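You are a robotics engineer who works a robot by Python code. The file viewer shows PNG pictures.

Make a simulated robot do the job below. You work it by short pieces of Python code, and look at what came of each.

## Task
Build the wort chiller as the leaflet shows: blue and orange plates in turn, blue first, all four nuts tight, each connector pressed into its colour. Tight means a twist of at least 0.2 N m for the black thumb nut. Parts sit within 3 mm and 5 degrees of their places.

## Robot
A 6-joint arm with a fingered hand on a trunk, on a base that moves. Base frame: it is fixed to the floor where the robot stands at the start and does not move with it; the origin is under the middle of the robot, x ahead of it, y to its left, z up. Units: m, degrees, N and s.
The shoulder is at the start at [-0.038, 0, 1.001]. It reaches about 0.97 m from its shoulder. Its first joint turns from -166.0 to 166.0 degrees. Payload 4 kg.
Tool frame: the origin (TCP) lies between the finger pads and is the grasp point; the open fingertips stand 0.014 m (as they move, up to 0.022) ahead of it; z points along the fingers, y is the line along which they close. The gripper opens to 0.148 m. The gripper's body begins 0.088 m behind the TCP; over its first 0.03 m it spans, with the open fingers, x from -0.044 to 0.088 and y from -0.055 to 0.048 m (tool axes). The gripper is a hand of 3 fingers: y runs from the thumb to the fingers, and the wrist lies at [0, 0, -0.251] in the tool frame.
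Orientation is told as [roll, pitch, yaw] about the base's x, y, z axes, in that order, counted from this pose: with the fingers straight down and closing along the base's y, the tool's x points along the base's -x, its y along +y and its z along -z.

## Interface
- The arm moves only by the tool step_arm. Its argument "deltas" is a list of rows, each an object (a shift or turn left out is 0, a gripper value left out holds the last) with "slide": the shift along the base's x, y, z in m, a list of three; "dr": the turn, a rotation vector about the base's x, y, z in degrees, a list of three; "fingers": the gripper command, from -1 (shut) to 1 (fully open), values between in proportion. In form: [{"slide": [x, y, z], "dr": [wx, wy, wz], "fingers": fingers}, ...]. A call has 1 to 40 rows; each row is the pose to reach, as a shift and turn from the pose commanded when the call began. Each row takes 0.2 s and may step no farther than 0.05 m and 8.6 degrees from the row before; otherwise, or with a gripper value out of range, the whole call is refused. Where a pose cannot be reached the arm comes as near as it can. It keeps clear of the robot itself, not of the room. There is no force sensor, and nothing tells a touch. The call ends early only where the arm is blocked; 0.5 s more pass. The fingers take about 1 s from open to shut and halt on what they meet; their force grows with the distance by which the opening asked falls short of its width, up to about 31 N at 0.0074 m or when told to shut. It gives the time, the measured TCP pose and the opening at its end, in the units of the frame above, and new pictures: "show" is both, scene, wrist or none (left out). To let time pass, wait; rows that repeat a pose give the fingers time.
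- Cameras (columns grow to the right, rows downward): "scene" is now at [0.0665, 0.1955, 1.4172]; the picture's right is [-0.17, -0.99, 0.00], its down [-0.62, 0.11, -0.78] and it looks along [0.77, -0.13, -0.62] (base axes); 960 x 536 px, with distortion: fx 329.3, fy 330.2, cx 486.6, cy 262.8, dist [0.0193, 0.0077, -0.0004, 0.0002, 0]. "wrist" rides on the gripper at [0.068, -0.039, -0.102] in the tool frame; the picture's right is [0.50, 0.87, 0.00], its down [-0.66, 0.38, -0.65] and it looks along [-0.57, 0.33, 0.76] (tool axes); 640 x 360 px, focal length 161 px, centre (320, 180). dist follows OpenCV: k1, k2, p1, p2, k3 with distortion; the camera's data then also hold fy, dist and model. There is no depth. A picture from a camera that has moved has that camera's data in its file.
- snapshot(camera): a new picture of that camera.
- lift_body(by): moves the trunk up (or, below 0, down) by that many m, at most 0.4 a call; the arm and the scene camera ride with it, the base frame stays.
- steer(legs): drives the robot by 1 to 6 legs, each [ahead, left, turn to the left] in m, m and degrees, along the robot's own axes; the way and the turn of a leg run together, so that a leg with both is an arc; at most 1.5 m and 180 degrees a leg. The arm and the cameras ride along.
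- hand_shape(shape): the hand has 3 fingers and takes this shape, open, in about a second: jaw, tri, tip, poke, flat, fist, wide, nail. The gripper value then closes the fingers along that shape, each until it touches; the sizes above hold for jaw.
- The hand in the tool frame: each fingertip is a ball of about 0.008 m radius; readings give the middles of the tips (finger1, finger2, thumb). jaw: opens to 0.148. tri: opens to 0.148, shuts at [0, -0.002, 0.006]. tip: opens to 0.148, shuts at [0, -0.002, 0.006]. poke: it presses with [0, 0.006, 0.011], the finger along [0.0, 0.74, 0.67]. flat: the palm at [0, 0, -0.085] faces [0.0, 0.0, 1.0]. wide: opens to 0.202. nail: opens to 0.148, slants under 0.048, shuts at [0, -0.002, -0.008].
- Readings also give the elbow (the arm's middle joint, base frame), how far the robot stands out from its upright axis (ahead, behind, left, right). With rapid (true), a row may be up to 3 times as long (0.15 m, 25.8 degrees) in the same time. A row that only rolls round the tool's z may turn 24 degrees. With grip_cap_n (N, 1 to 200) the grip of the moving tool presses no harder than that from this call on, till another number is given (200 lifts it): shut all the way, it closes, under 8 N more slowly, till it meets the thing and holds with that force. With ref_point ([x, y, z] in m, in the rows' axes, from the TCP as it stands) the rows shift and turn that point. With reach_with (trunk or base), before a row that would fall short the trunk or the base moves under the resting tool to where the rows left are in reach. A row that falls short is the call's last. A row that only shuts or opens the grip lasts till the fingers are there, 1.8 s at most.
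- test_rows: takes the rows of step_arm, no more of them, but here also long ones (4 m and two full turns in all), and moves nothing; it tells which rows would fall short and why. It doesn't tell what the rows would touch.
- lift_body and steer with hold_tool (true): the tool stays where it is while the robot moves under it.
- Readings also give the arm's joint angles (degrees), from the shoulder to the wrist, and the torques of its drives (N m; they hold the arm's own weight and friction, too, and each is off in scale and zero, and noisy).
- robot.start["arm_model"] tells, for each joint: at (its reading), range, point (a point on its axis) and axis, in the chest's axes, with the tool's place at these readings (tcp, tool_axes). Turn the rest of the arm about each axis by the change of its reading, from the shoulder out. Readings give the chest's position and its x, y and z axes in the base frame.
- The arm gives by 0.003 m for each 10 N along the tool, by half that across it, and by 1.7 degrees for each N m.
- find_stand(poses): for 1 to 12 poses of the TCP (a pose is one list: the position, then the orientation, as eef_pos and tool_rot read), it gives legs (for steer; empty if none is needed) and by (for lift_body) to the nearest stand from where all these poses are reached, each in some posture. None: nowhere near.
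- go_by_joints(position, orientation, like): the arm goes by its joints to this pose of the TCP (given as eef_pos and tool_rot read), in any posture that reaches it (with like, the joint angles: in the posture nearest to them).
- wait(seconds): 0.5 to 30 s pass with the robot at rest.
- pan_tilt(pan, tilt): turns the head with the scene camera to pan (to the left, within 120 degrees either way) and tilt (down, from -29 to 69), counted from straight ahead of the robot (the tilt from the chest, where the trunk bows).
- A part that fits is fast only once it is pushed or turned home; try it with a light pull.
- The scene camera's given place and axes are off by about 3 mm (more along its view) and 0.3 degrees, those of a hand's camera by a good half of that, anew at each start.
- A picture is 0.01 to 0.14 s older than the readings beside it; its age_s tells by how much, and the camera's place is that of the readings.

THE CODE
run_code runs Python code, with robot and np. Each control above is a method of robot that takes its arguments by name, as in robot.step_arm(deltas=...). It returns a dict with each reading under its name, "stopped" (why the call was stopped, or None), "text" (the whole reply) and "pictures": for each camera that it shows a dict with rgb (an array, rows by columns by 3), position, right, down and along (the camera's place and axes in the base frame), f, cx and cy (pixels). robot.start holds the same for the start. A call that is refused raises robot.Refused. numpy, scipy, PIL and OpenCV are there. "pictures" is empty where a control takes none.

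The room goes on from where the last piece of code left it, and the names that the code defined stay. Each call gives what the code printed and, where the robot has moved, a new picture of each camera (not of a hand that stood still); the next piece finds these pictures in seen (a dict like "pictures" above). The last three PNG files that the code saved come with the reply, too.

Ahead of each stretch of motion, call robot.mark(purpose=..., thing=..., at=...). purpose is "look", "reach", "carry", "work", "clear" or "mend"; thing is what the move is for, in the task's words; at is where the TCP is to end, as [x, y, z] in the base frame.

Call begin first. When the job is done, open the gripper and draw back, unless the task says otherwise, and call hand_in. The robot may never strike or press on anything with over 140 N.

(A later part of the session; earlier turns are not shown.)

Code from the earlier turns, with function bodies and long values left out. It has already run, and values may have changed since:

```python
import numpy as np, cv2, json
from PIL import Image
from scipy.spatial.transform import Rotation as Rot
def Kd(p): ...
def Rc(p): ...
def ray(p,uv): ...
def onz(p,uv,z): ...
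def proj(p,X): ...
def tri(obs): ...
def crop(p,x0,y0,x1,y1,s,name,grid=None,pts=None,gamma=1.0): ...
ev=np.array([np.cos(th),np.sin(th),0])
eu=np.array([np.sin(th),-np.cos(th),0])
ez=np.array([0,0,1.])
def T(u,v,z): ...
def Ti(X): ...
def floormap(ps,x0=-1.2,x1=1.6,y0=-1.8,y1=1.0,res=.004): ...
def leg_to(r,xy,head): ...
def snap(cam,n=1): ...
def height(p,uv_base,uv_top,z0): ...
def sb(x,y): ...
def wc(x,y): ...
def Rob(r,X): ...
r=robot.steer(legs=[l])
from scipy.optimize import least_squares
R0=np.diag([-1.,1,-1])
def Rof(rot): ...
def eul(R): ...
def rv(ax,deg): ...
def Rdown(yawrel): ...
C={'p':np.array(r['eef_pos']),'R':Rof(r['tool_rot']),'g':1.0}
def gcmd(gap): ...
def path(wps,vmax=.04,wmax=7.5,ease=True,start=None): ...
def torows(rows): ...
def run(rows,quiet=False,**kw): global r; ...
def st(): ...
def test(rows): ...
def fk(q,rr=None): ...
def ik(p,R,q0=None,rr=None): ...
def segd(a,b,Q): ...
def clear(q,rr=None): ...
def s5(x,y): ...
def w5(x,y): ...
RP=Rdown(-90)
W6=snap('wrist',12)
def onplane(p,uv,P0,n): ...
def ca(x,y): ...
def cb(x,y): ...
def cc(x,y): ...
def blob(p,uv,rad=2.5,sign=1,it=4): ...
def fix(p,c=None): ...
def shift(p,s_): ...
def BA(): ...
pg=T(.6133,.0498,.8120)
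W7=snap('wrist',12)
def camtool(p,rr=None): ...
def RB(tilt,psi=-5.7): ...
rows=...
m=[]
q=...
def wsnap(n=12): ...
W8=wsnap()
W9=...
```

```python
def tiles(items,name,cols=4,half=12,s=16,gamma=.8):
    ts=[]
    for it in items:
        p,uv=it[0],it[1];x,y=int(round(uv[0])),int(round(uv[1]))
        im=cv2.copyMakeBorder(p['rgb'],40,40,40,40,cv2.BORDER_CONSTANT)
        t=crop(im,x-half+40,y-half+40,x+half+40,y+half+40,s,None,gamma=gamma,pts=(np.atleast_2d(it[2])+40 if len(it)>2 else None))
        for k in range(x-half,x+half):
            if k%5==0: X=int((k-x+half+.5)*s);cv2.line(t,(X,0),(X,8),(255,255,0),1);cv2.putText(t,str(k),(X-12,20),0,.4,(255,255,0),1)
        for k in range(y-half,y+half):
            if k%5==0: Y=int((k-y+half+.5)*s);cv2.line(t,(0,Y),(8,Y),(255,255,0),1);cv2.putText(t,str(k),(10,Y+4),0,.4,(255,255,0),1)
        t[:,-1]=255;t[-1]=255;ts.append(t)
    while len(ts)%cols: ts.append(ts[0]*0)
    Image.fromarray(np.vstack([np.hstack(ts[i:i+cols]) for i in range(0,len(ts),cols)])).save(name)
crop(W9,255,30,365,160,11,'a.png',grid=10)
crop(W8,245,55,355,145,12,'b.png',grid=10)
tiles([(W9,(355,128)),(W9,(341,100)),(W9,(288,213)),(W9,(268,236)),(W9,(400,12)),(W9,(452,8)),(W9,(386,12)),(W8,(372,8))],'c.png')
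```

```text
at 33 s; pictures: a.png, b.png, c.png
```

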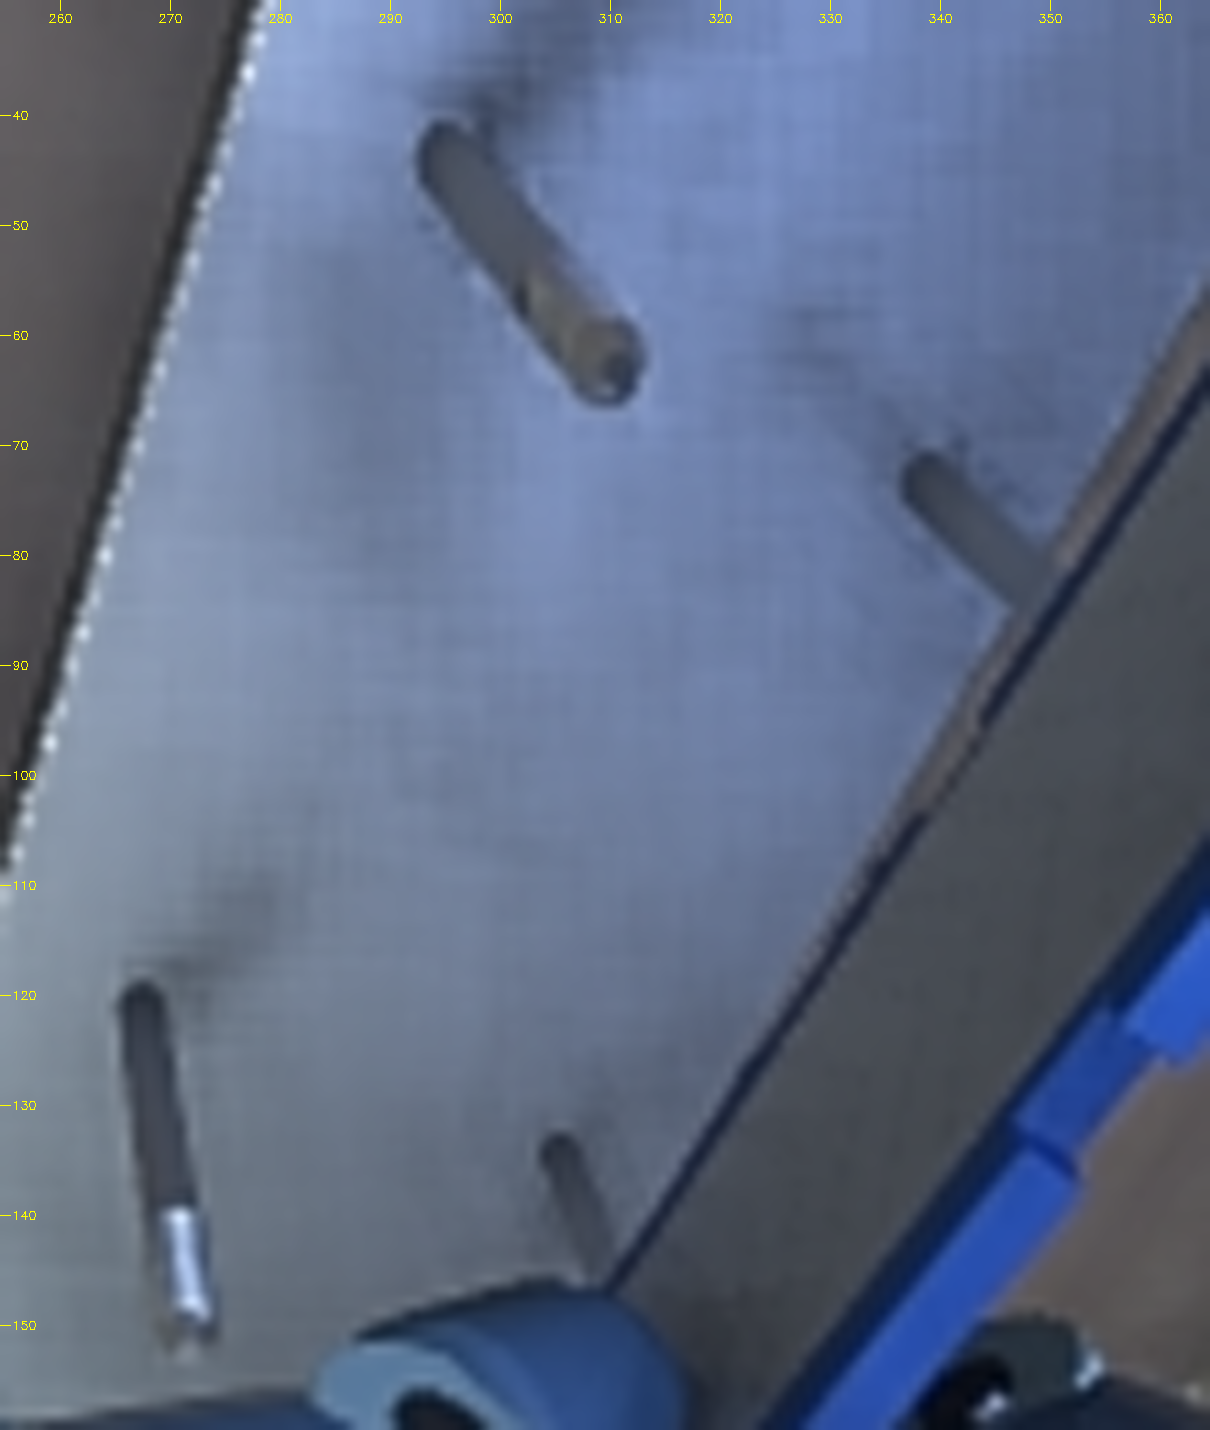

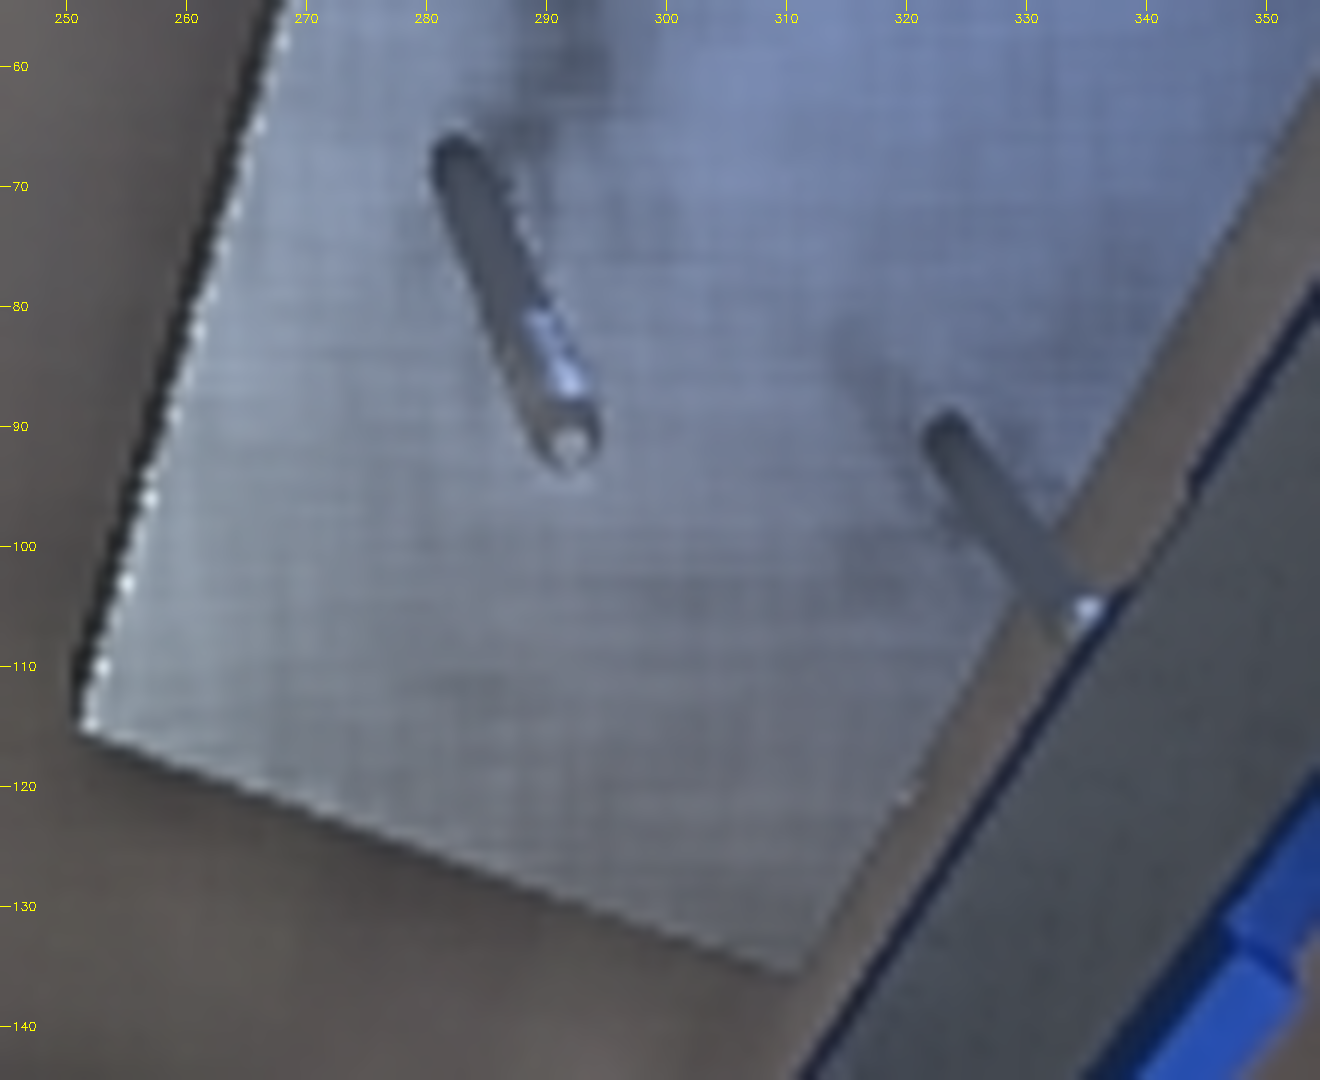

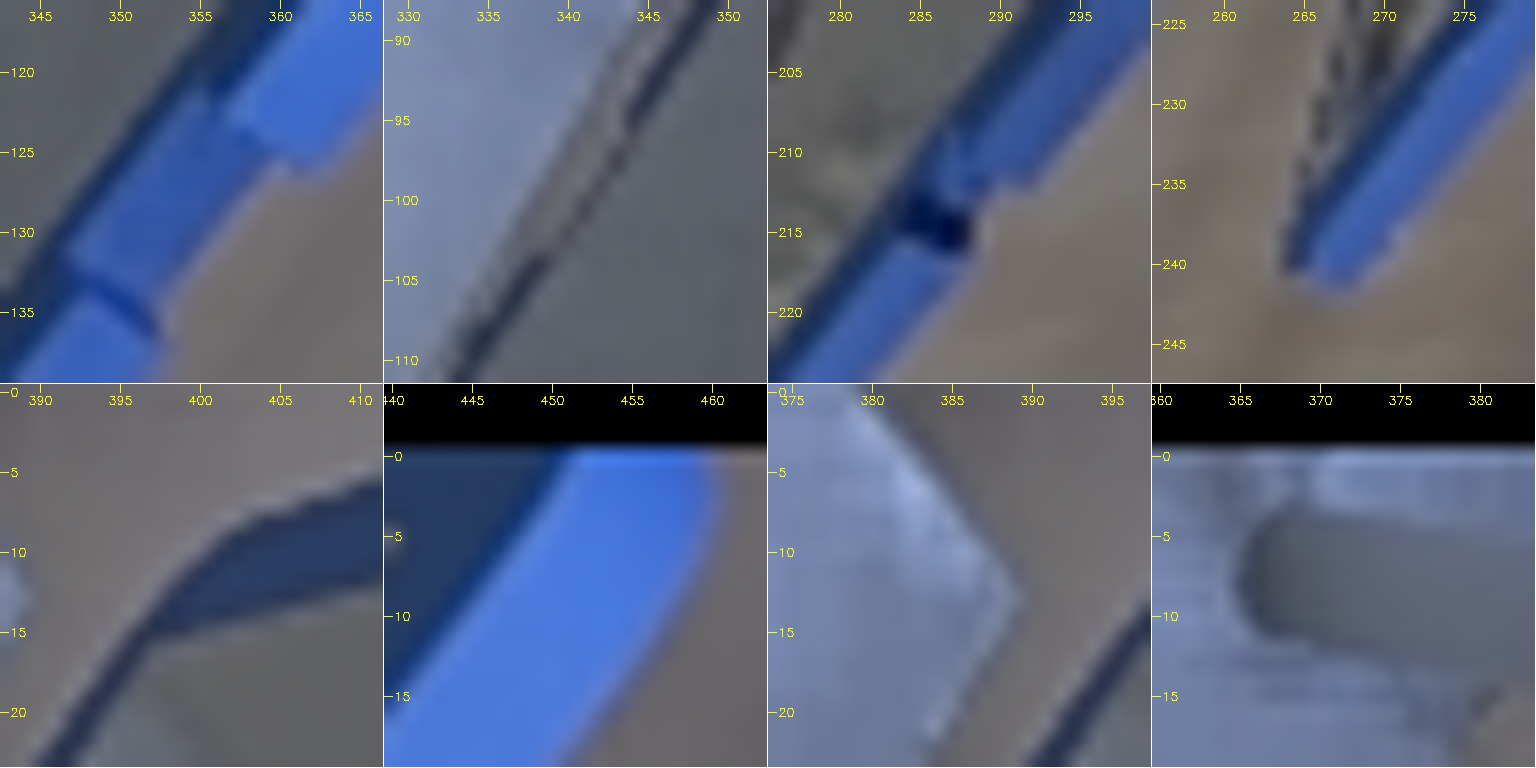

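```python
def a9(x,y): return (255+x/11-.5,30+y/11-.5)
def a8(x,y): return (245+x/12-.5,55+y/12-.5)
F8,F9=fix(W8),fix(W9)
for n,a,b in [('NR base',a8(457,163),a9(141,1003)),('FR base',a8(946,434),a9(559,1150)),('FL base',(368.3,7.3),a9(928,478)),('NR tip',a8(571,443),a9(186,1345))]:
    X,e=tri([(F8,a),(F9,b)]);print(n,Ti(X),e)
def fimg(p):
    if 'sm' not in p: p['sm']=cv2.GaussianBlur(np.sqrt(p['f32']+8)*16,(0,0),.5)
    return p['sm']
def pj(p,X):
    Y=(np.atleast_2d(X)-p['position'])@np.array([p['right'],p['down'],p['along']]).T
    return Y[:,:2]/Y[:,2:3]*p['f']+[p['cx'],p['cy']]
def search(p,uv,nn,rad,thr=2.):
    o=np.arange(-rad-.5,rad+.501,.125);im=fimg(p)
    X=uv[:,None,0]+o*nn[:,None,0];Y=uv[:,None,1]+o*nn[:,None,1]
    v=sum(cv2.remap(im,(X-k*nn[:,None,1]).astype(np.float32),(Y+k*nn[:,None,0]).astype(np.float32),cv2.INTER_CUBIC) for k in (-.7,0,.7))/3
    gm=np.linalg.norm(v[:,8:]-v[:,:-8],axis=2);oo=o[4:-4]
    loc=(gm[:,1:-1]>=gm[:,:-2])&(gm[:,1:-1]>=gm[:,2:])
    sc=gm[:,1:-1]*loc*np.exp(-.5*(oo[1:-1]/(rad*.8))**2);j=sc.argmax(1)+1
    d=oo[j];good=(sc.max(1)>thr)&(uv[:,0]>2)&(uv[:,0]<637)&(uv[:,1]>1)&(uv[:,1]<357)
    return uv+d[:,None]*nn,good
def edgefit(model,x0,sig,rads=(3,2,1.2,1.),prior0=None,extra=None,verbose=True):
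    """model(x)-> list of (view, pts Nx3, tangents Nx3, weight)"""
    x=np.array(x0,float);sig=np.array(sig,float);xp=x.copy() if prior0 is None else np.array(prior0,float)
    for rad in rads:
        M=[]
        for p,P,Tn,w in model(x):
            uv=pj(p,P);d=pj(p,P+1e-4*Tn)-uv;d/=np.linalg.norm(d,axis=1)[:,None];nn=np.c_[-d[:,1],d[:,0]]
            q,good=search(p,uv,nn,rad)
            if 'mask' in p: good&=p['mask'][np.clip(uv[:,1].round().astype(int),0,359),np.clip(uv[:,0].round().astype(int),0,639)]==0
            M.append((q,nn,good))
        def f(z):
            e=[(((pj(p,P)-q)*nn).sum(1)*w/.3)[good] for (p,P,Tn,w),(q,nn,good) in zip(model(z),M)]
            return np.r_[np.concatenate(e),(z-xp)/sig,extra(z) if extra else []]
        def rho(z):
            n=len(z)-len(sig)-(len(extra(x)) if extra else 0);o=np.array([z,np.ones_like(z),np.zeros_like(z)])
            o[0,:n]=np.log1p(z[:n]);o[1,:n]=1/(1+z[:n]);o[2,:n]=0;return o
        s_=least_squares(f,x,x_scale=sig,loss=rho if rad<2.5 else 'soft_l1',max_nfev=25);x=s_.x
    sd=np.sqrt(np.diag(np.linalg.inv(s_.jac.T@s_.jac)))
    if verbose: print('n',len(s_.fun),'median px',np.median(np.abs(s_.fun))*.3)
    return x,sd
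def show(model,x,p,box,s,name,gamma=.8):
    a=crop(p,*box,s,None,gamma=gamma,grid=10)
    for q,P,Tn,w in model(x):
        if q.get('f32') is p.get('f32'):
            for u,v in pj(q,P):
                hid='mask' in q and 0<=v<360 and 0<=u<640 and q['mask'][int(v),int(u)]
                if not hid: cv2.circle(a,(int((u-box[0]+.5)*s),int((v-box[1]+.5)*s)),1,(0,255,0),-1)
    if name: Image.fromarray(a).save(name)
    return a
def seg(a,b,n):
    a,b=np.array(a,float),np.array(b,float);t=(np.arange(n)+.5)/n
    return a+t[:,None]*(b-a),np.tile((b-a)/np.linalg.norm(b-a),(n,1))
def plate_edges(D,bottom=True):
    L,Wd,t,a,nw,nd=D;E=[];h=Wd/2
    for x0,x1,n in [(-L/2+7,-a-nw/2-1,16),(-a+nw/2+1,a-nw/2-1,24),(a+nw/2+1,L/2-7,12)]:
        E+=[seg((x0,-t/2,h),(x1,-t/2,h),n),seg((x0,t/2,h),(x1,t/2,h),n)]
        if bottom and x0<0: E+=[seg((x0,-t/2,-h),(x1,-t/2,-h),n)]
    E+=[seg((-L/2,-t/2,-h+7),(-L/2,-t/2,h-7),12),seg((L/2,-t/2,-h+7),(L/2,-t/2,h-7),8)]
    for x in (-a-nw/2,-a+nw/2,a+nw/2): E+=[seg((x,-t/2+.7,h),(x,t/2-.7,h),4)]
    E+=[seg((-a-nw/2+1.5,y,h-nd),(-a+nw/2-1.5,y,h-nd),4) for y in (-t/2,t/2)]
    return np.vstack([e[0] for e in E])*1e-3,np.vstack([e[1] for e in E])
TB=np.array([eu,ev,ez]).T
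def handmask(polys):
    m=np.zeros((360,640),np.uint8)
    for pl in polys: cv2.fillPoly(m,[np.array(pl,np.int32)],1)
    return m
MASK6=handmask([[(165,300),(205,150),(285,137),(303,140),(308,160),(290,172),(250,192),(245,270),(303,270),(304,180),(320,170),(334,185),(334,270),(390,270),(383,185),(326,168),(326,140),(375,136),(420,152),(470,300),(640,360),(0,360)]])
MASK7=handmask([[(165,300),(218,155),(290,142),(310,142),(319,160),(310,174),(292,187),(258,196),(255,270),(305,270),(305,196),(340,145),(358,147),(400,165),(470,300),(640,360),(0,360)]])
F6,F7=fix(W6),fix(W7);F6['mask']=MASK6;F7['mask']=MASK7
# rack plates 2,3 in both views + shared dims
def nudge(p,d):
    q=dict(p);fimg(p);q['sm']=p['sm'];q['position']=p['position']+TB@np.array(d)*1e-3;return q
def mrack(x):
    D=x[:6];out=[]
    for p in (F6,nudge(F7,x[6:9])):
        for i in range(2):
            P,Tn=plate_edges(D,bottom=(i==0));y=x[9+6*i:15+6*i]
            R=TB@Rot.from_rotvec(np.radians(y[3:])).as_matrix()
            out.append((p,T(*(y[:3]*1e-3))+P@R.T,Tn@R.T,1))
    return out
x0=np.r_[211,57.5,4.4,46.2,7.7,4.3,0,0,0,613.3,79,791.7,0,0,-.3,613.3,111.5,791.7,0,0,-.3]
xr,sd=edgefit(mrack,x0,[3,2,1,1,1,1,.6,.6,.6]+[3,3,3,2,.3,1]*2)
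print(xr,'\n',sd)
show(mrack,xr,W6,(260,20,500,250),6,'a.png');show(mrack,xr,W7,(260,20,540,260),5,'b.png');
```

```text
NR base [0.361  0.3923 0.7738] [array([0.7, 0.4]), array([-0.6, -0.2])]
FR base [0.3666 0.4501 0.7735] [array([0.5, 0.2]), array([-0.4, -0.2])]
FL base [0.2768 0.4601 0.7723] [array([0.2, 0.1]), array([-0.2, -0.1])]
NR tip [0.3618 0.3927 0.8382] [array([0.5, 0.2]), array([-0.4, -0.2])]
n 378 median px 0.12254156469737465
[212.1015  58.7627   4.6503  45.9114   7.4617   3.6513  -0.3255  -1.6494  -0.222  612.7082  77.3829 793.7101   0.2232   0.286   -0.0793 612.6653
 110.6956 792.0489   0.3661   0.3228   0.0692] 
 [1.5508 0.6059 0.058  0.3649 0.1206 0.0989 0.0607 0.0981 0.2822 0.4905 0.4624 1.1344 0.1918 0.0858 0.0496 0.4871 0.7699 1.1415 0.5957 0.21   0.1669]
at 33 s; pictures: a.png, b.png
```

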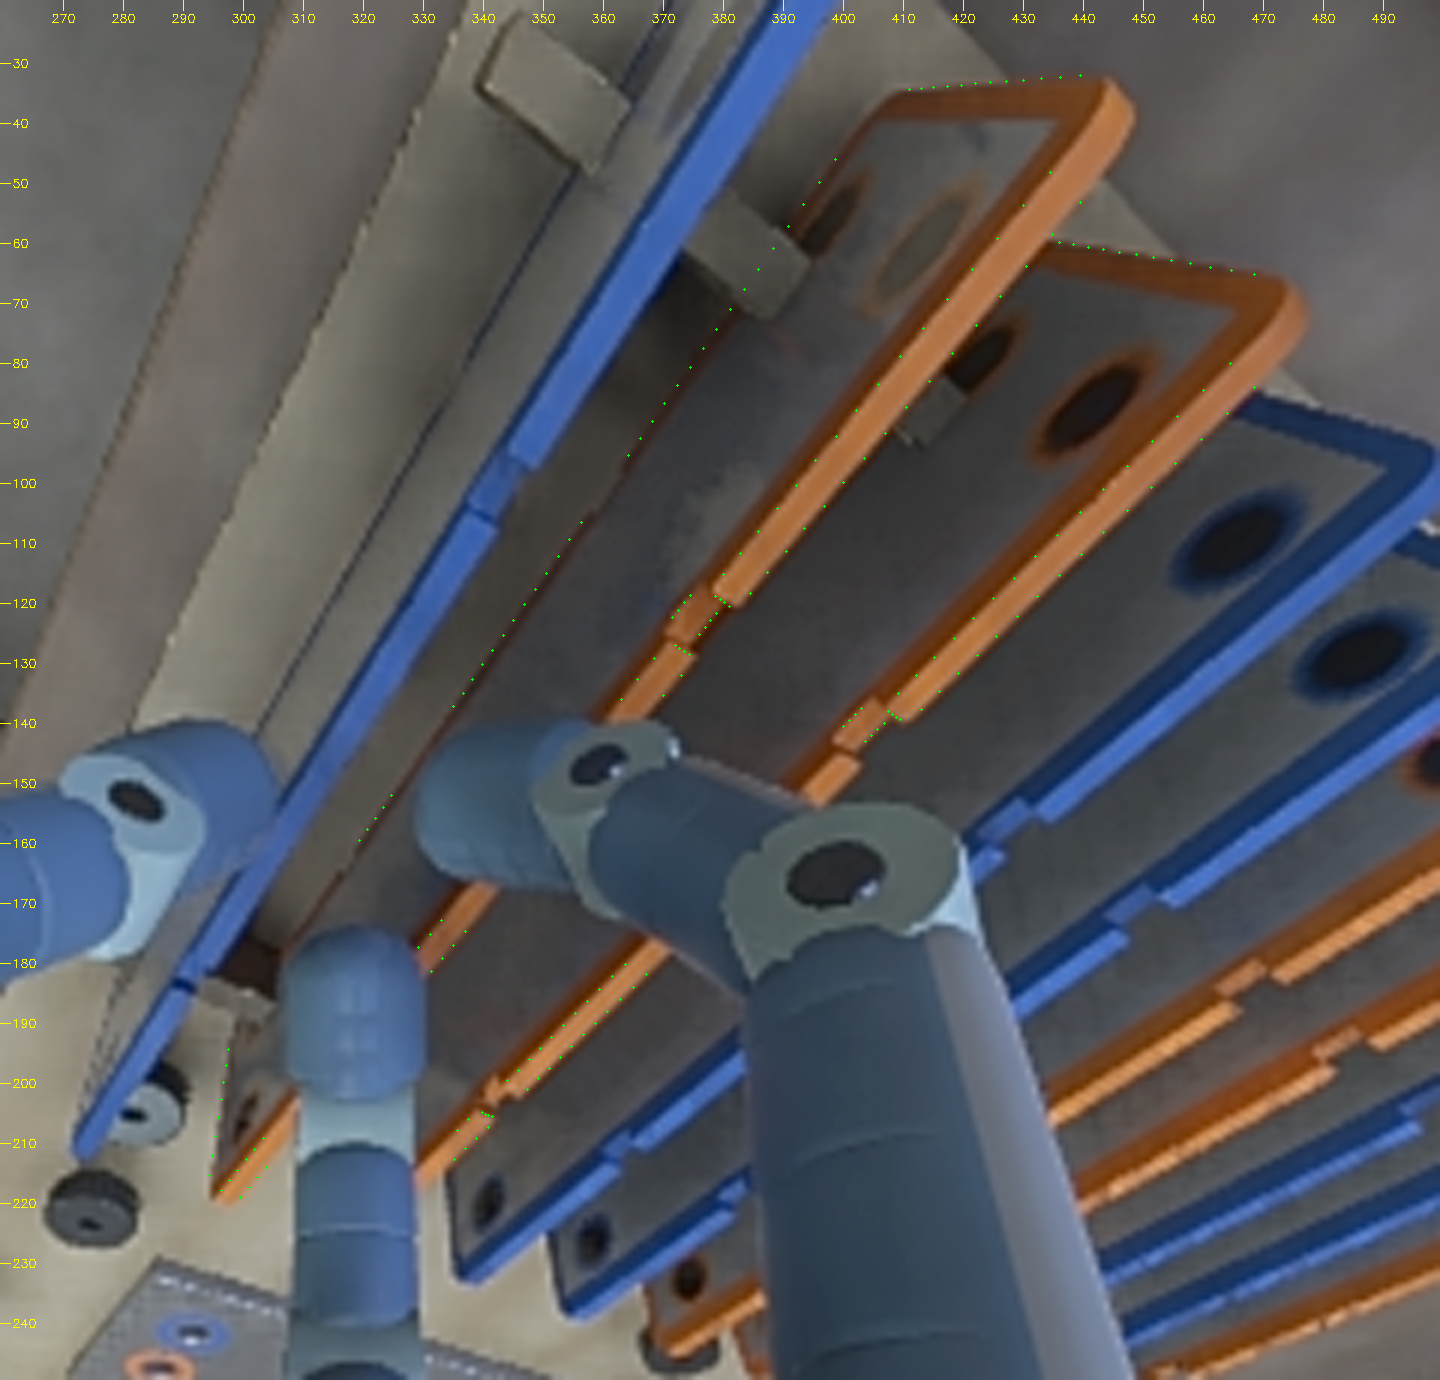

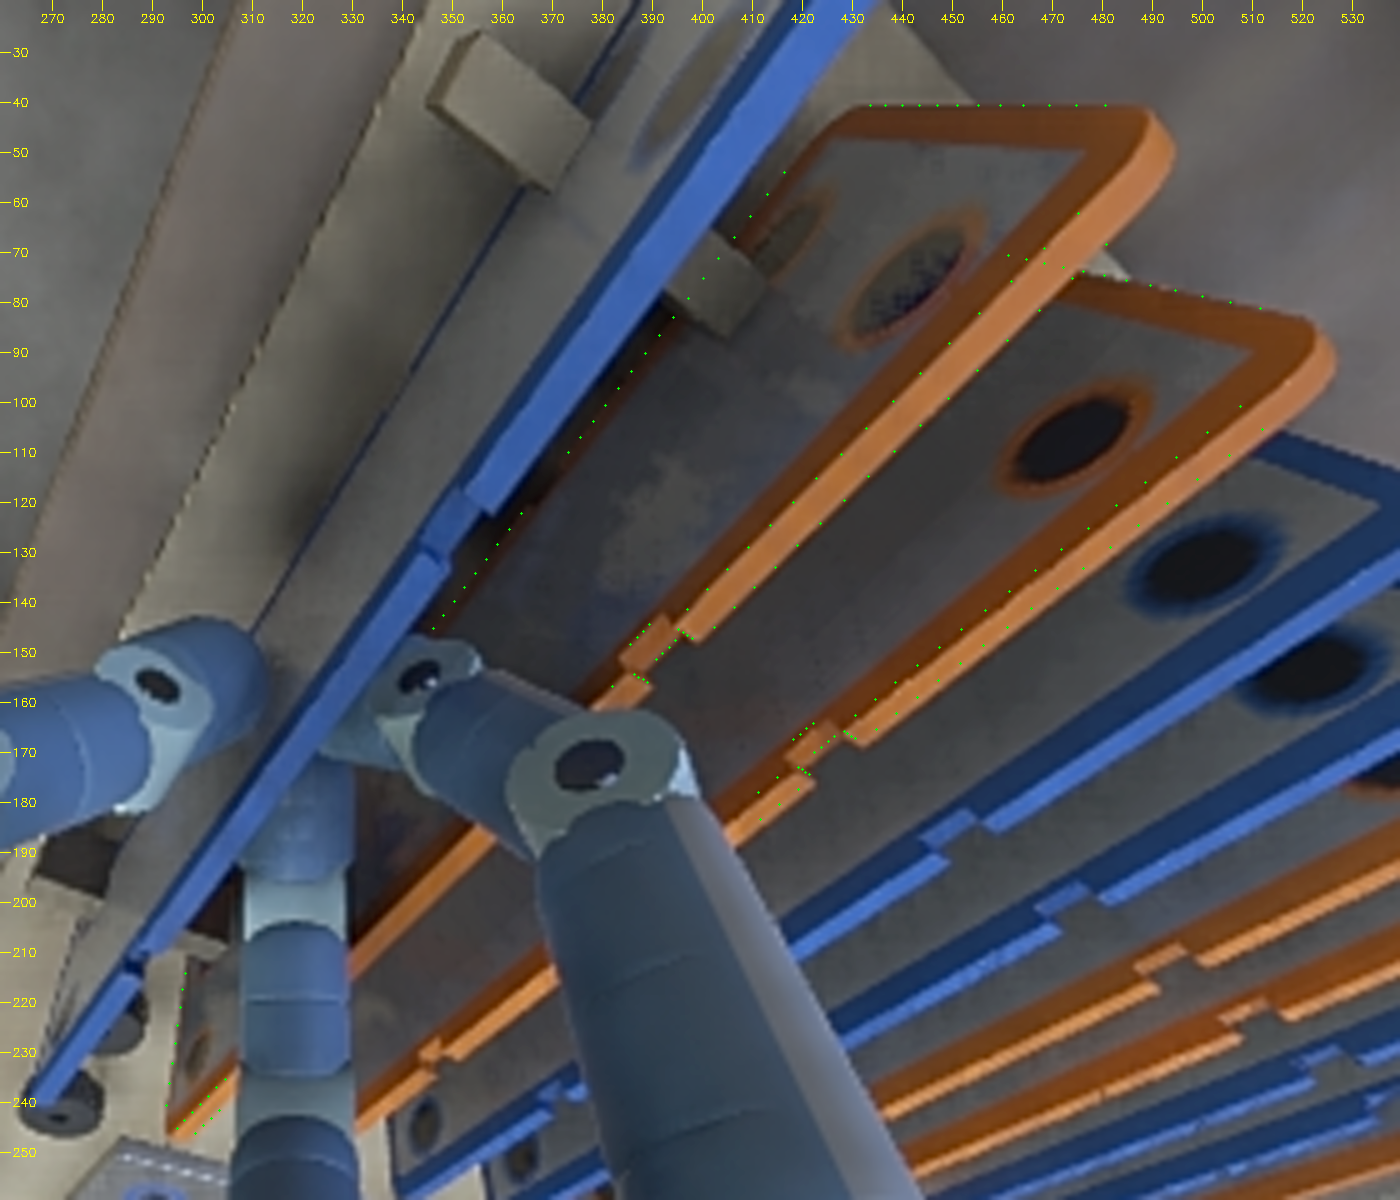

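```python
MASK9=handmask([[(165,300),(218,154),(283,149),(305,143),(316,150),(320,163),(310,178),(292,188),(258,196),(255,270),(305,270),(305,196),(340,148),(358,148),(400,165),(470,300),(640,360),(0,360)]])
def held_model(p,D):
    Rt=p['cmd'][1];pt=p['cmd'][0]
    def m(x):
        # plate frame in the tool frame: x=-tool x, y=tool y, z=-tool z
        Dd=np.array(D,float) if len(x)==6 else x[6:]
        P,Tn=plate_edges(Dd);R=Rt@R0@Rot.from_rotvec(np.radians(x[3:6])).as_matrix()
        return [(p,pt+Rt@R0@(x[:3]*1e-3)+P@R.T,Tn@R.T,1)]
    return m
F9=fix(W9);F9['mask']=MASK9
D0=np.array([211,58,4.5,45.7,7.5,4.])
# start from hand-picked corners
def pnp_held(p,pts,D,x0):
    Rt=p['cmd'][1];pt=p['cmd'][0]
    def f(x):
        R=Rt@R0@Rot.from_rotvec(np.radians(x[3:6])).as_matrix()
        return np.r_[np.concatenate([pj(p,pt+Rt@R0@(x[:3]*1e-3)+R@np.array(P)*1e-3)[0]-uv for P,uv in pts]),(x-x0)/10]
    s_=least_squares(f,x0);print(s_.fun.round(1));return s_.x
L,Wd,t,a,nw,nd=D0;h=Wd/2
xh=pnp_held(F9,[((-a-nw/2,-t/2,h),(356.6,123.2)),((-a-nw/2,t/2,h),(362,126.6)),((-a+nw/2,-t/2,h),(347.7,133.6)),((-a+nw/2,t/2,h),(352.8,137)),((a+nw/2,-t/2,h),(284,215.3)),((a+nw/2,t/2,h),(288.2,217)),((-a-nw/2,-t/2,-h),(343.2,95.3)),((-a+nw/2,-t/2,-h),(337.8,103.6)),((L/2-1,0,h-1),(266.5,241.3))],D0,np.array([0,-3,-20.,0,0,0]))
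print(xh)
mh=held_model(F9,D0)
xh2,sd=edgefit(mh,np.r_[xh,D0],[3,3,3,3,3,3,2,1,.4,.1,.5,.7],rads=(2,1.2,1));print(xh2,'\n',sd)
show(mh,xh2,W9,(250,0,470,250),6,'a.png')
def base_model(ps):
    def m(x):
        cu,cv_,cz,psi,a,b,rr,H,BL,BW=x[:10];out=[]
        R=TB@rv(ez,psi);c=T(cu*1e-3,cv_*1e-3,cz*1e-3)
        for i,p in enumerate(ps):
            if i: p=nudge(p,x[10+3*(i-1):13+3*(i-1)])
            cam=R.T@(p['position']-c)*1e3;E=[]
            for sx in(-1,1):
                for sy in(-1,1):
                    o=np.array([sx*a,sy*b,0]);d=cam-o;d[2]=0;dist=np.linalg.norm(d);d/=dist;n=np.array([-d[1],d[0],0])
                    k=rr/dist
                    for sg in(-1,1):
                        w=rr*(k*d+sg*n*np.sqrt(1-k*k));E.append(seg(o+w+[0,0,4],o+w+[0,0,H-9],14))
                    an=np.radians([-50,-25,0,25,50]);E.append((o+rr*(np.cos(an)[:,None]*d+np.sin(an)[:,None]*n),-np.sin(an)[:,None]*d+np.cos(an)[:,None]*n))
            E+=[seg((-BL/2+2,BW/2,0),(BL/2-2,BW/2,0),30),seg((BL/2,-BW/2+2,0),(BL/2,BW/2-2,0),14),seg((-BL/2,-BW/2+2,0),(-BL/2,BW/2-2,0),20)]
            out.append((p,c+np.vstack([e[0] for e in E])@R.T*1e-3,np.vstack([e[1] for e in E])@R.T,1))
        return out
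    return m
pm=handmask([[(165,300),(218,154),(283,149),(305,143),(342,93),(399,6),(430,-5),(640,-5),(640,360),(0,360)]])
B8,B9=fix(W8),fix(W9);B8['mask']=pm;B9['mask']=pm
mb=base_model([B9,B8])
xb,sd=edgefit(mb,[319,426.2,773.3,-6.2,45.2,29.1,2.5,65,230,96,0,0,0],[3,3,3,1,1,1,.4,.1,4,3,.8,.8,.8],rads=(3,2,1.2,1));print(xb,'\n',sd)
show(mb,xb,W9,(235,0,400,160),8,'b.png');show(mb,xb,W8,(235,0,400,160),8,'c.png');
```

```text
[-0.7 -0.4  0.   0.3 -0.2 -0.   0.7  0.3  0.2  0.   0.6 -0.1 -0.  -0.   0.1 -0.1 -0.6  0.1  0.   0.1  0.2 -0.1  0.  -0.2]
[  0.1131  -1.8946 -18.3224  -0.5474   0.124   -1.7111]
n 162 median px 0.09218519449982257
[ -0.356   -2.4561 -17.6343  -0.8273   0.5053  -1.8531 212.3594  57.7471   4.4371  45.689    7.8499   3.7817] 
 [0.2131 0.1615 0.5885 0.2195 0.136  0.0545 0.9358 0.8734 0.0486 0.0982 0.1377 0.1836]
n 240 median px 0.12151432304426596
[319.6551 426.7388 773.0112  -5.3616  45.3001  29.1653   2.9694  65.     229.0967  93.2038   0.0684   1.1521   0.6196] 
 [0.484  0.5176 1.5224 0.0462 0.3281 0.2162 0.0342 0.1    1.6596 0.7131 0.4451 0.1196 0.3076]
at 33 s; pictures: a.png, b.png, c.png
```

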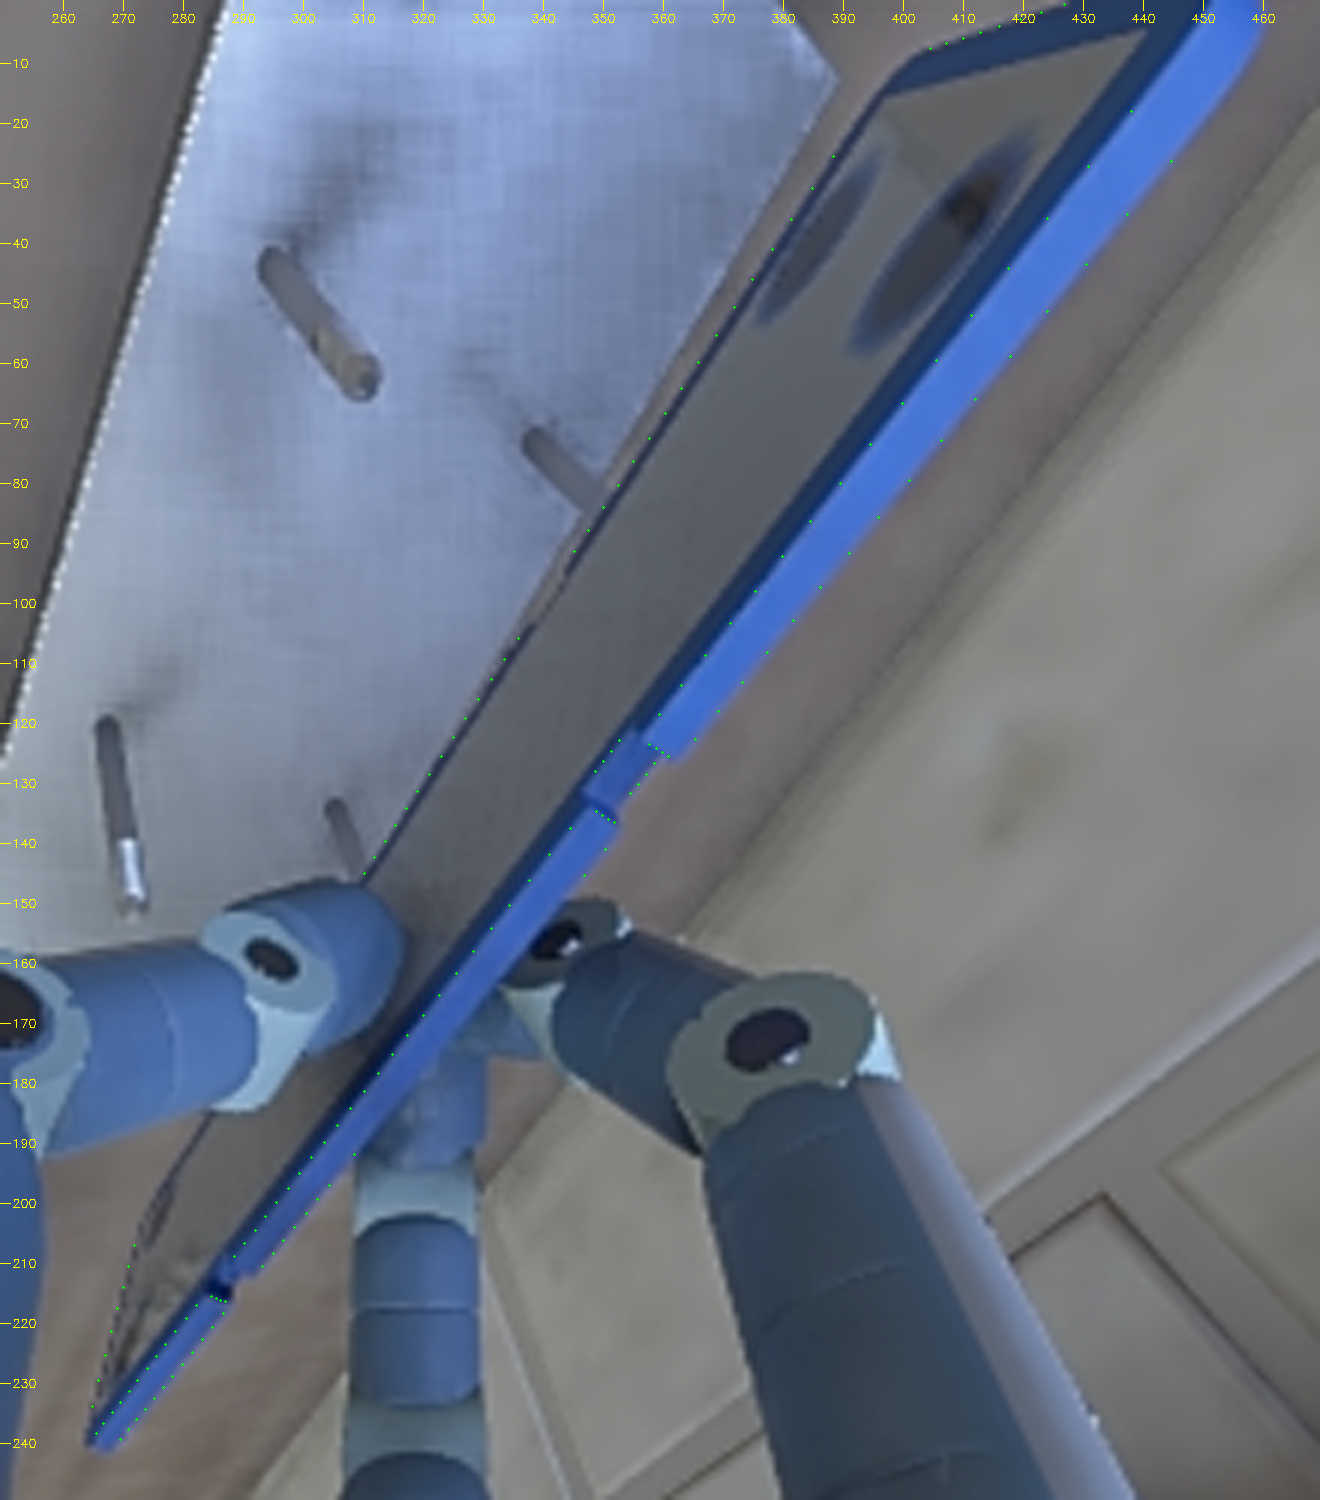

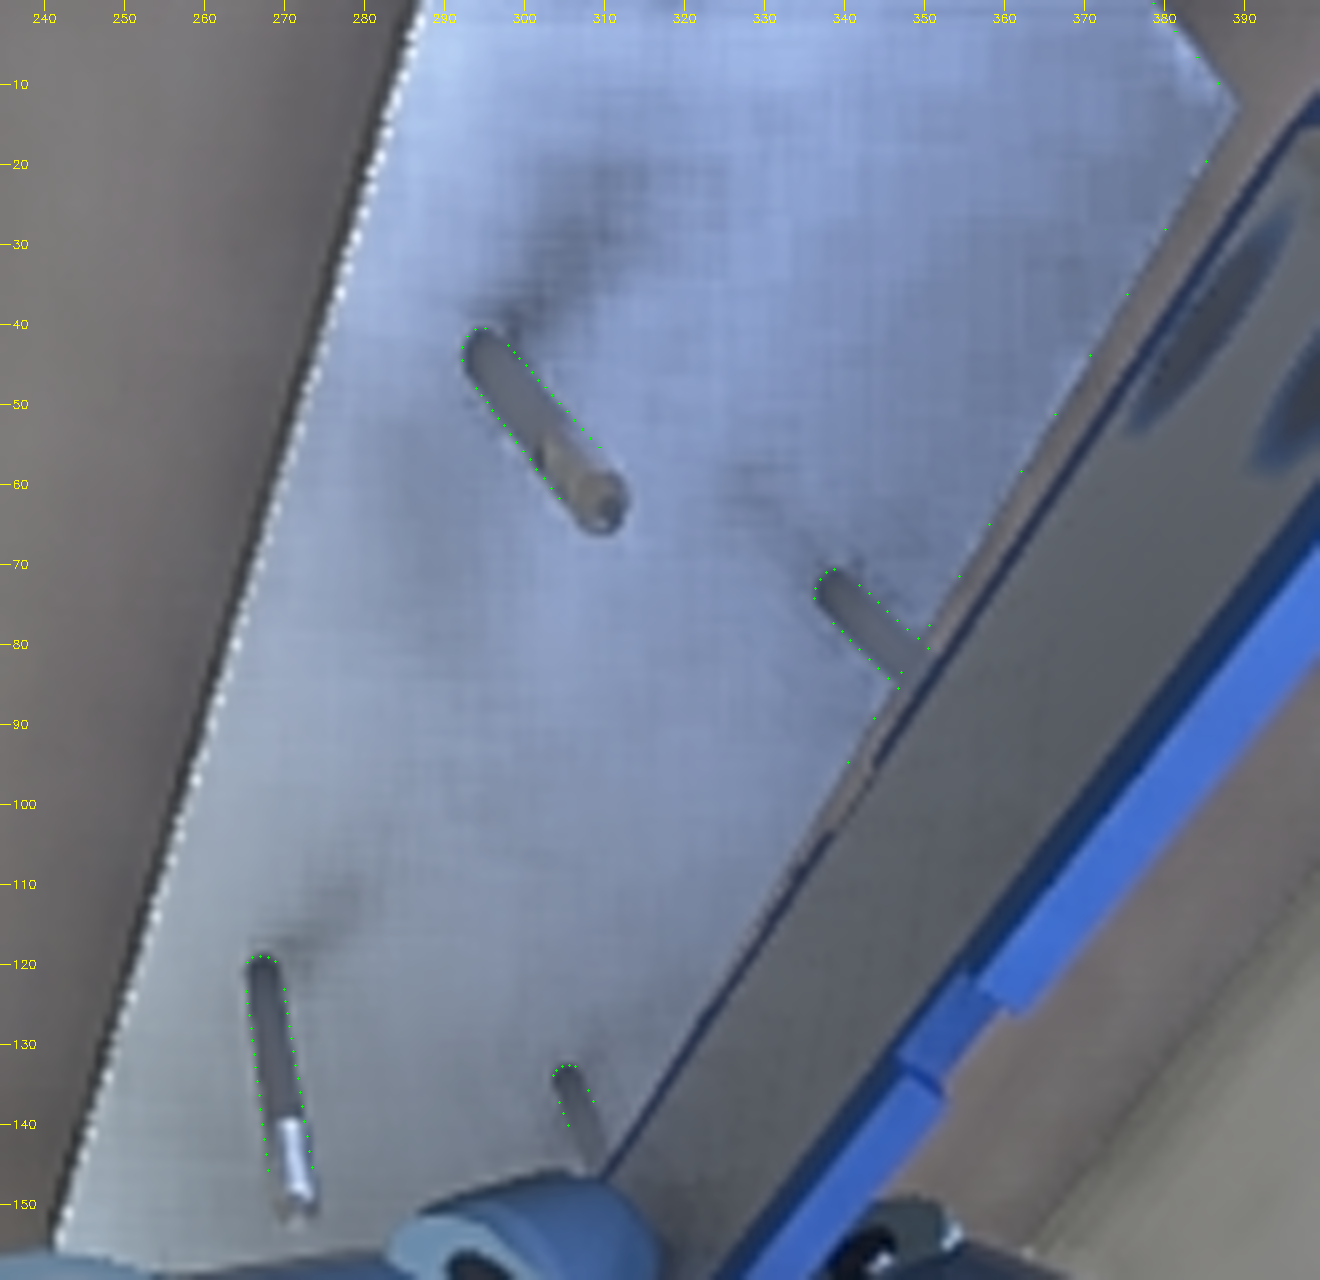

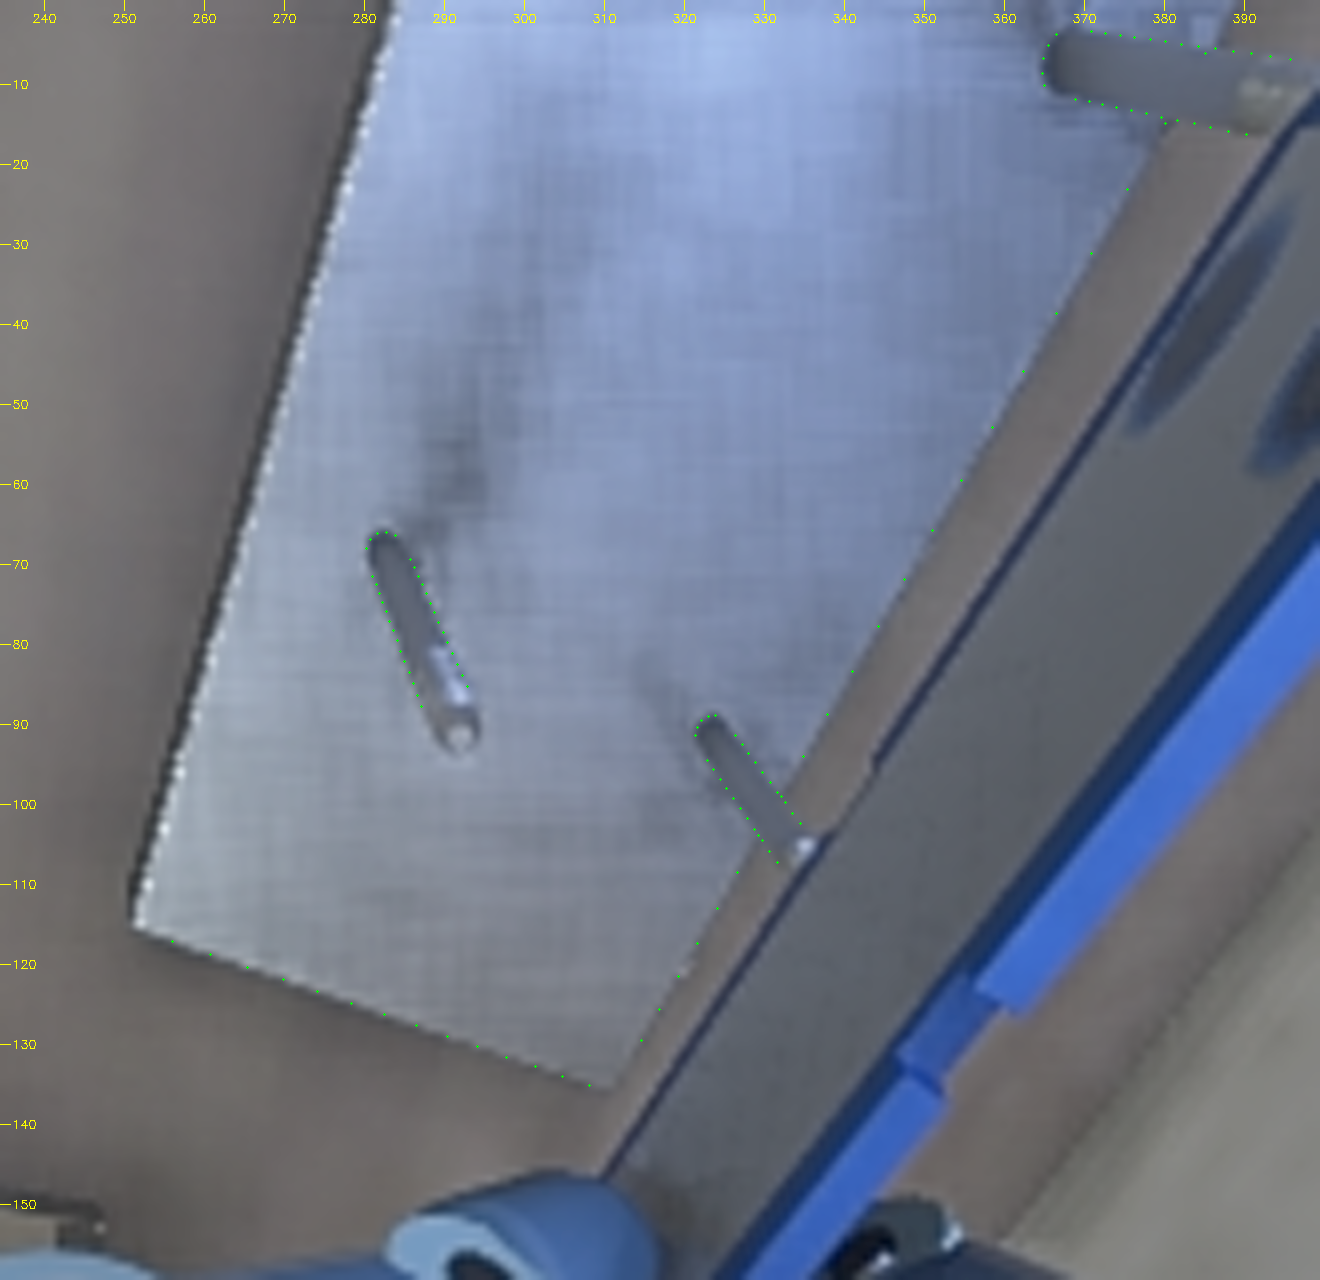

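```python
CAMT={'position':np.array([.0677,-.0391,-.1020]),'right':np.array([.5,.866,0]),'down':np.array([-.655,.378,-.654]),'along':np.array([-.5665,.327,.7565]),'f':161.4,'cx':320.,'cy':180.}
CT=fix(CAMT)
for nm,d,m,b in [('open',(197.5,117),(186.5,159),(205,305)),('r21',(282.5,153),(230.5,163),(205,300)),('shut',(294.7,159.3),(246,167),(205,300))]:
    print(nm,[(1e3*onplane(CT,uv,np.array([x,0,0]),np.array([1,0,0]))).round(1) for uv,x in ((d,.0085),(m,.0105),(b,0))])
print('knuckle size',[(1e3*onplane(CT,uv,np.array([.0105,0,0]),np.array([1,0,0]))).round(1) for uv in [(224,165),(263,172),(243,156)]])
print('distal joint size',[(1e3*onplane(CT,uv,np.array([.0085,0,0]),np.array([1,0,0]))).round(1) for uv in [(283,155),(305,165)]])
print('finger2 widths',[(1e3*(Rc(CT).T@np.zeros(3))) ][0:0],[ (w/161.4*(np.array(P)-CT['position'])@CT['along']*1e3).round(1) for w,P in [(24,(-.0167,.0102,.0)),(20,(-.03,.018,-.025))]])
```

```text
open [array([  8.5, -79.1, -13.4]), array([ 10.5, -66. , -46.8]), array([  0. , -37.3, -89.4])]
r21 [array([  8.5, -30.8, -10.3]), array([ 10.5, -52. , -39.5]), array([  0. , -37.9, -88.2])]
shut [array([  8.5, -22. , -11. ]), array([ 10.5, -45.3, -38.1]), array([  0. , -37.9, -88.2])]
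knuckle size [array([ 10.5, -53.6, -42.3]), array([ 10.5, -37.2, -36.8]), array([ 10.5, -49.2, -31.3])]
distal joint size [array([  8.5, -30.1, -12.2]), array([  8.5, -14.2, -12.1])]
finger2 widths [] [np.float64(20.9), np.float64(16.3)]
at 33 s; pictures: none, as the robot has not moved
```

```python
D=np.array([211.4,58.2,4.4,45.5,7.7,3.9]);BD=np.array([45.5,29.3,3.0,65,230.1,93.6]);TH=4.4
BASE=np.array([319.8,426.9,772.3,0,0,-5.36])
def bframe(x): return T(*(np.array(x[:3])*1e-3)),TB@rv(ez,x[5])@Rot.from_rotvec(np.radians([x[3],x[4],0])).as_matrix()
def base6(p,h=0):
    a,b,rr,H,BL,BW=BD
    def m(x):
        c,R=bframe(x);cam=R.T@(p['position']-c)*1e3;E=[]
        for sx in(-1,1):
            for sy in(-1,1):
                o=np.array([sx*a,sy*b,0]);d=cam-o;d[2]=0;dist=np.linalg.norm(d);d/=dist;n=np.array([-d[1],d[0],0]);k=rr/dist
                z0=h+3
                for sg in(-1,1):
                    w=rr*(k*d+sg*n*np.sqrt(1-k*k));E.append(seg(o+w+[0,0,z0],o+w+[0,0,H-7],14))
                if sy<0 or h==0:
                    an=np.radians([-50,-25,0,25,50]);E.append((o+rr*(np.cos(an)[:,None]*d+np.sin(an)[:,None]*n),-np.sin(an)[:,None]*d+np.cos(an)[:,None]*n))
        if h<9: E+=[seg((-BL/2+2,BW/2,0),(BL/2-2,BW/2,0),30)]
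        E+=[seg((BL/2,-BW/2+2,0),(BL/2,BW/2-2,0),14),seg((-BL/2,-BW/2+2,0),(-BL/2,BW/2-2,0),20)]
        return [(p,c+np.vstack([e[0] for e in E])@R.T*1e-3,np.vstack([e[1] for e in E])@R.T,1)]
    return m
def hframe(x,cmd): return cmd[0]+cmd[1]@R0@(np.array(x[:3])*1e-3),cmd[1]@R0@Rot.from_rotvec(np.radians(x[3:6])).as_matrix()
def platemask(p,xh):
    c,R=hframe(xh,p['cmd']);L,Wd,t=D[:3]
    P=np.array([[sx*L/2,sy*t/2,sz*Wd/2] for sx in(-1,1) for sy in(-1,1) for sz in(-1,1)])*1e-3
    m=MASK9.copy();cv2.fillConvexPoly(m,cv2.convexHull(pj(p,c+P@R.T).round().astype(np.int32)),1)
    return cv2.dilate(m,np.ones((5,5),np.uint8))
def measure(W,xh0,h=0,rads=(3,2,1.2,1)):
    F=fix(W);F['mask']=MASK9
    mh=held_model(F,D);xh,sd=edgefit(mh,xh0,[3,3,3,3,3,3],rads=rads)
    B=dict(F);B['mask']=platemask(F,xh);mb=base6(B,h)
    xb,sb_=edgefit(mb,BASE,[1.5,1.5,1.5,.2,.2,.3],rads=(3,2,1.2,1))
    print('held',xh.round(2),'base',xb.round(2),'sd',sb_.round(2))
    rel(xh,xb,W['cmd'],h)
    return xh,xb,(lambda x:mh(xh)+mb(xb))
def rel(xh,xb,cmd,h):
    c,R=hframe(xh,cmd);cb_,Rb=bframe(xb)
    for sx in(-1,1):
        print(' lower notch',(Rb.T@(c+R@np.array([sx*D[3],-D[2]/2,-D[1]/2])*1e-3-cb_)*1e3-[sx*BD[0],0,h]).round(2),end='')
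    print(' tilt',np.degrees(np.arccos((Rb.T@R)[2,2])).round(1))
def cmd_for(xh,xb,yp,zp,tilt=18,dx=0):
    """TCP command that puts the plate's lower near edge at (dx,yp,zp) mm in the base plate's frame"""
    cb_,Rb=bframe(xb);R=Rb@rv([1,0,0],tilt)
    c=cb_+Rb@np.array([dx,yp,zp])*1e-3-R@np.array([0,-D[2]/2,-D[1]/2])*1e-3
    Rt=R@Rot.from_rotvec(np.radians(xh[3:6])).as_matrix().T@R0
    return c-Rt@R0@(np.array(xh[:3])*1e-3),Rt
xh,xb,mm=measure(W9,xh2[:6])
p1,R1=cmd_for(xh,xb,16,8)
p0,_=cmd_for(xh,xb,14,66)
print(Ti(p0),Ti(p1))
rows=path([(p0,R1,-1),(p1,R1,-1)],vmax=.02)
robot.mark(purpose="carry",thing="first blue plate",at=list(p1))
run(rows)
W10=wsnap()
xh,xb,mm=measure(W10,xh)
show(mm,None,W10,(230,0,470,260),6,'a.png');
```

```text
n 160 median px 0.1130122445431688
n 111 median px 0.12174068954122721
held [ -0.78  -2.6  -17.25  -0.6    0.57  -1.83] base [319.88 427.05 772.23   0.01   0.11  -5.31] sd [0.06 0.09 0.25 0.16 0.09 0.05]
 lower notch [ 8.   -0.21 82.95] lower notch [ 7.93 -3.32 81.37] tilt 17.4
[0.321  0.431  0.8838] [0.3211 0.433  0.8258]
t 34.6 uvz [0.3205 0.4341 0.8262] err mm [-0.6  1.   0.4] deg [-0.1  0.2  0.1] gap 0.0002 
  J [-12.4, 62.4, 0.0, 62.2, -13.0, 32.8, 25.4] tq [-0.79, -18.27, -0.37, -6.07, -0.12, -0.39, -0.04] 
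  tips [[0.0043, 0.0029, 0.0058], [-0.0058, 0.0031, 0.0059], [0.0002, -0.0055, 0.0047]]
n 80 median px 0.2672983347366198
n 50 median px 0.13885057775508053
held [ -1.66  -1.83 -14.55   3.62   1.13  -1.11] base [321.23 426.81 772.16   0.02   0.07  -5.34] sd [0.15 0.2  0.61 0.18 0.14 0.1 ]
 lower notch [-2.6  17.28 11.73] lower notch [-2.61 18.77 11.15] tilt 22.2
at 35 s; pictures: scene, wrist, a.png
```

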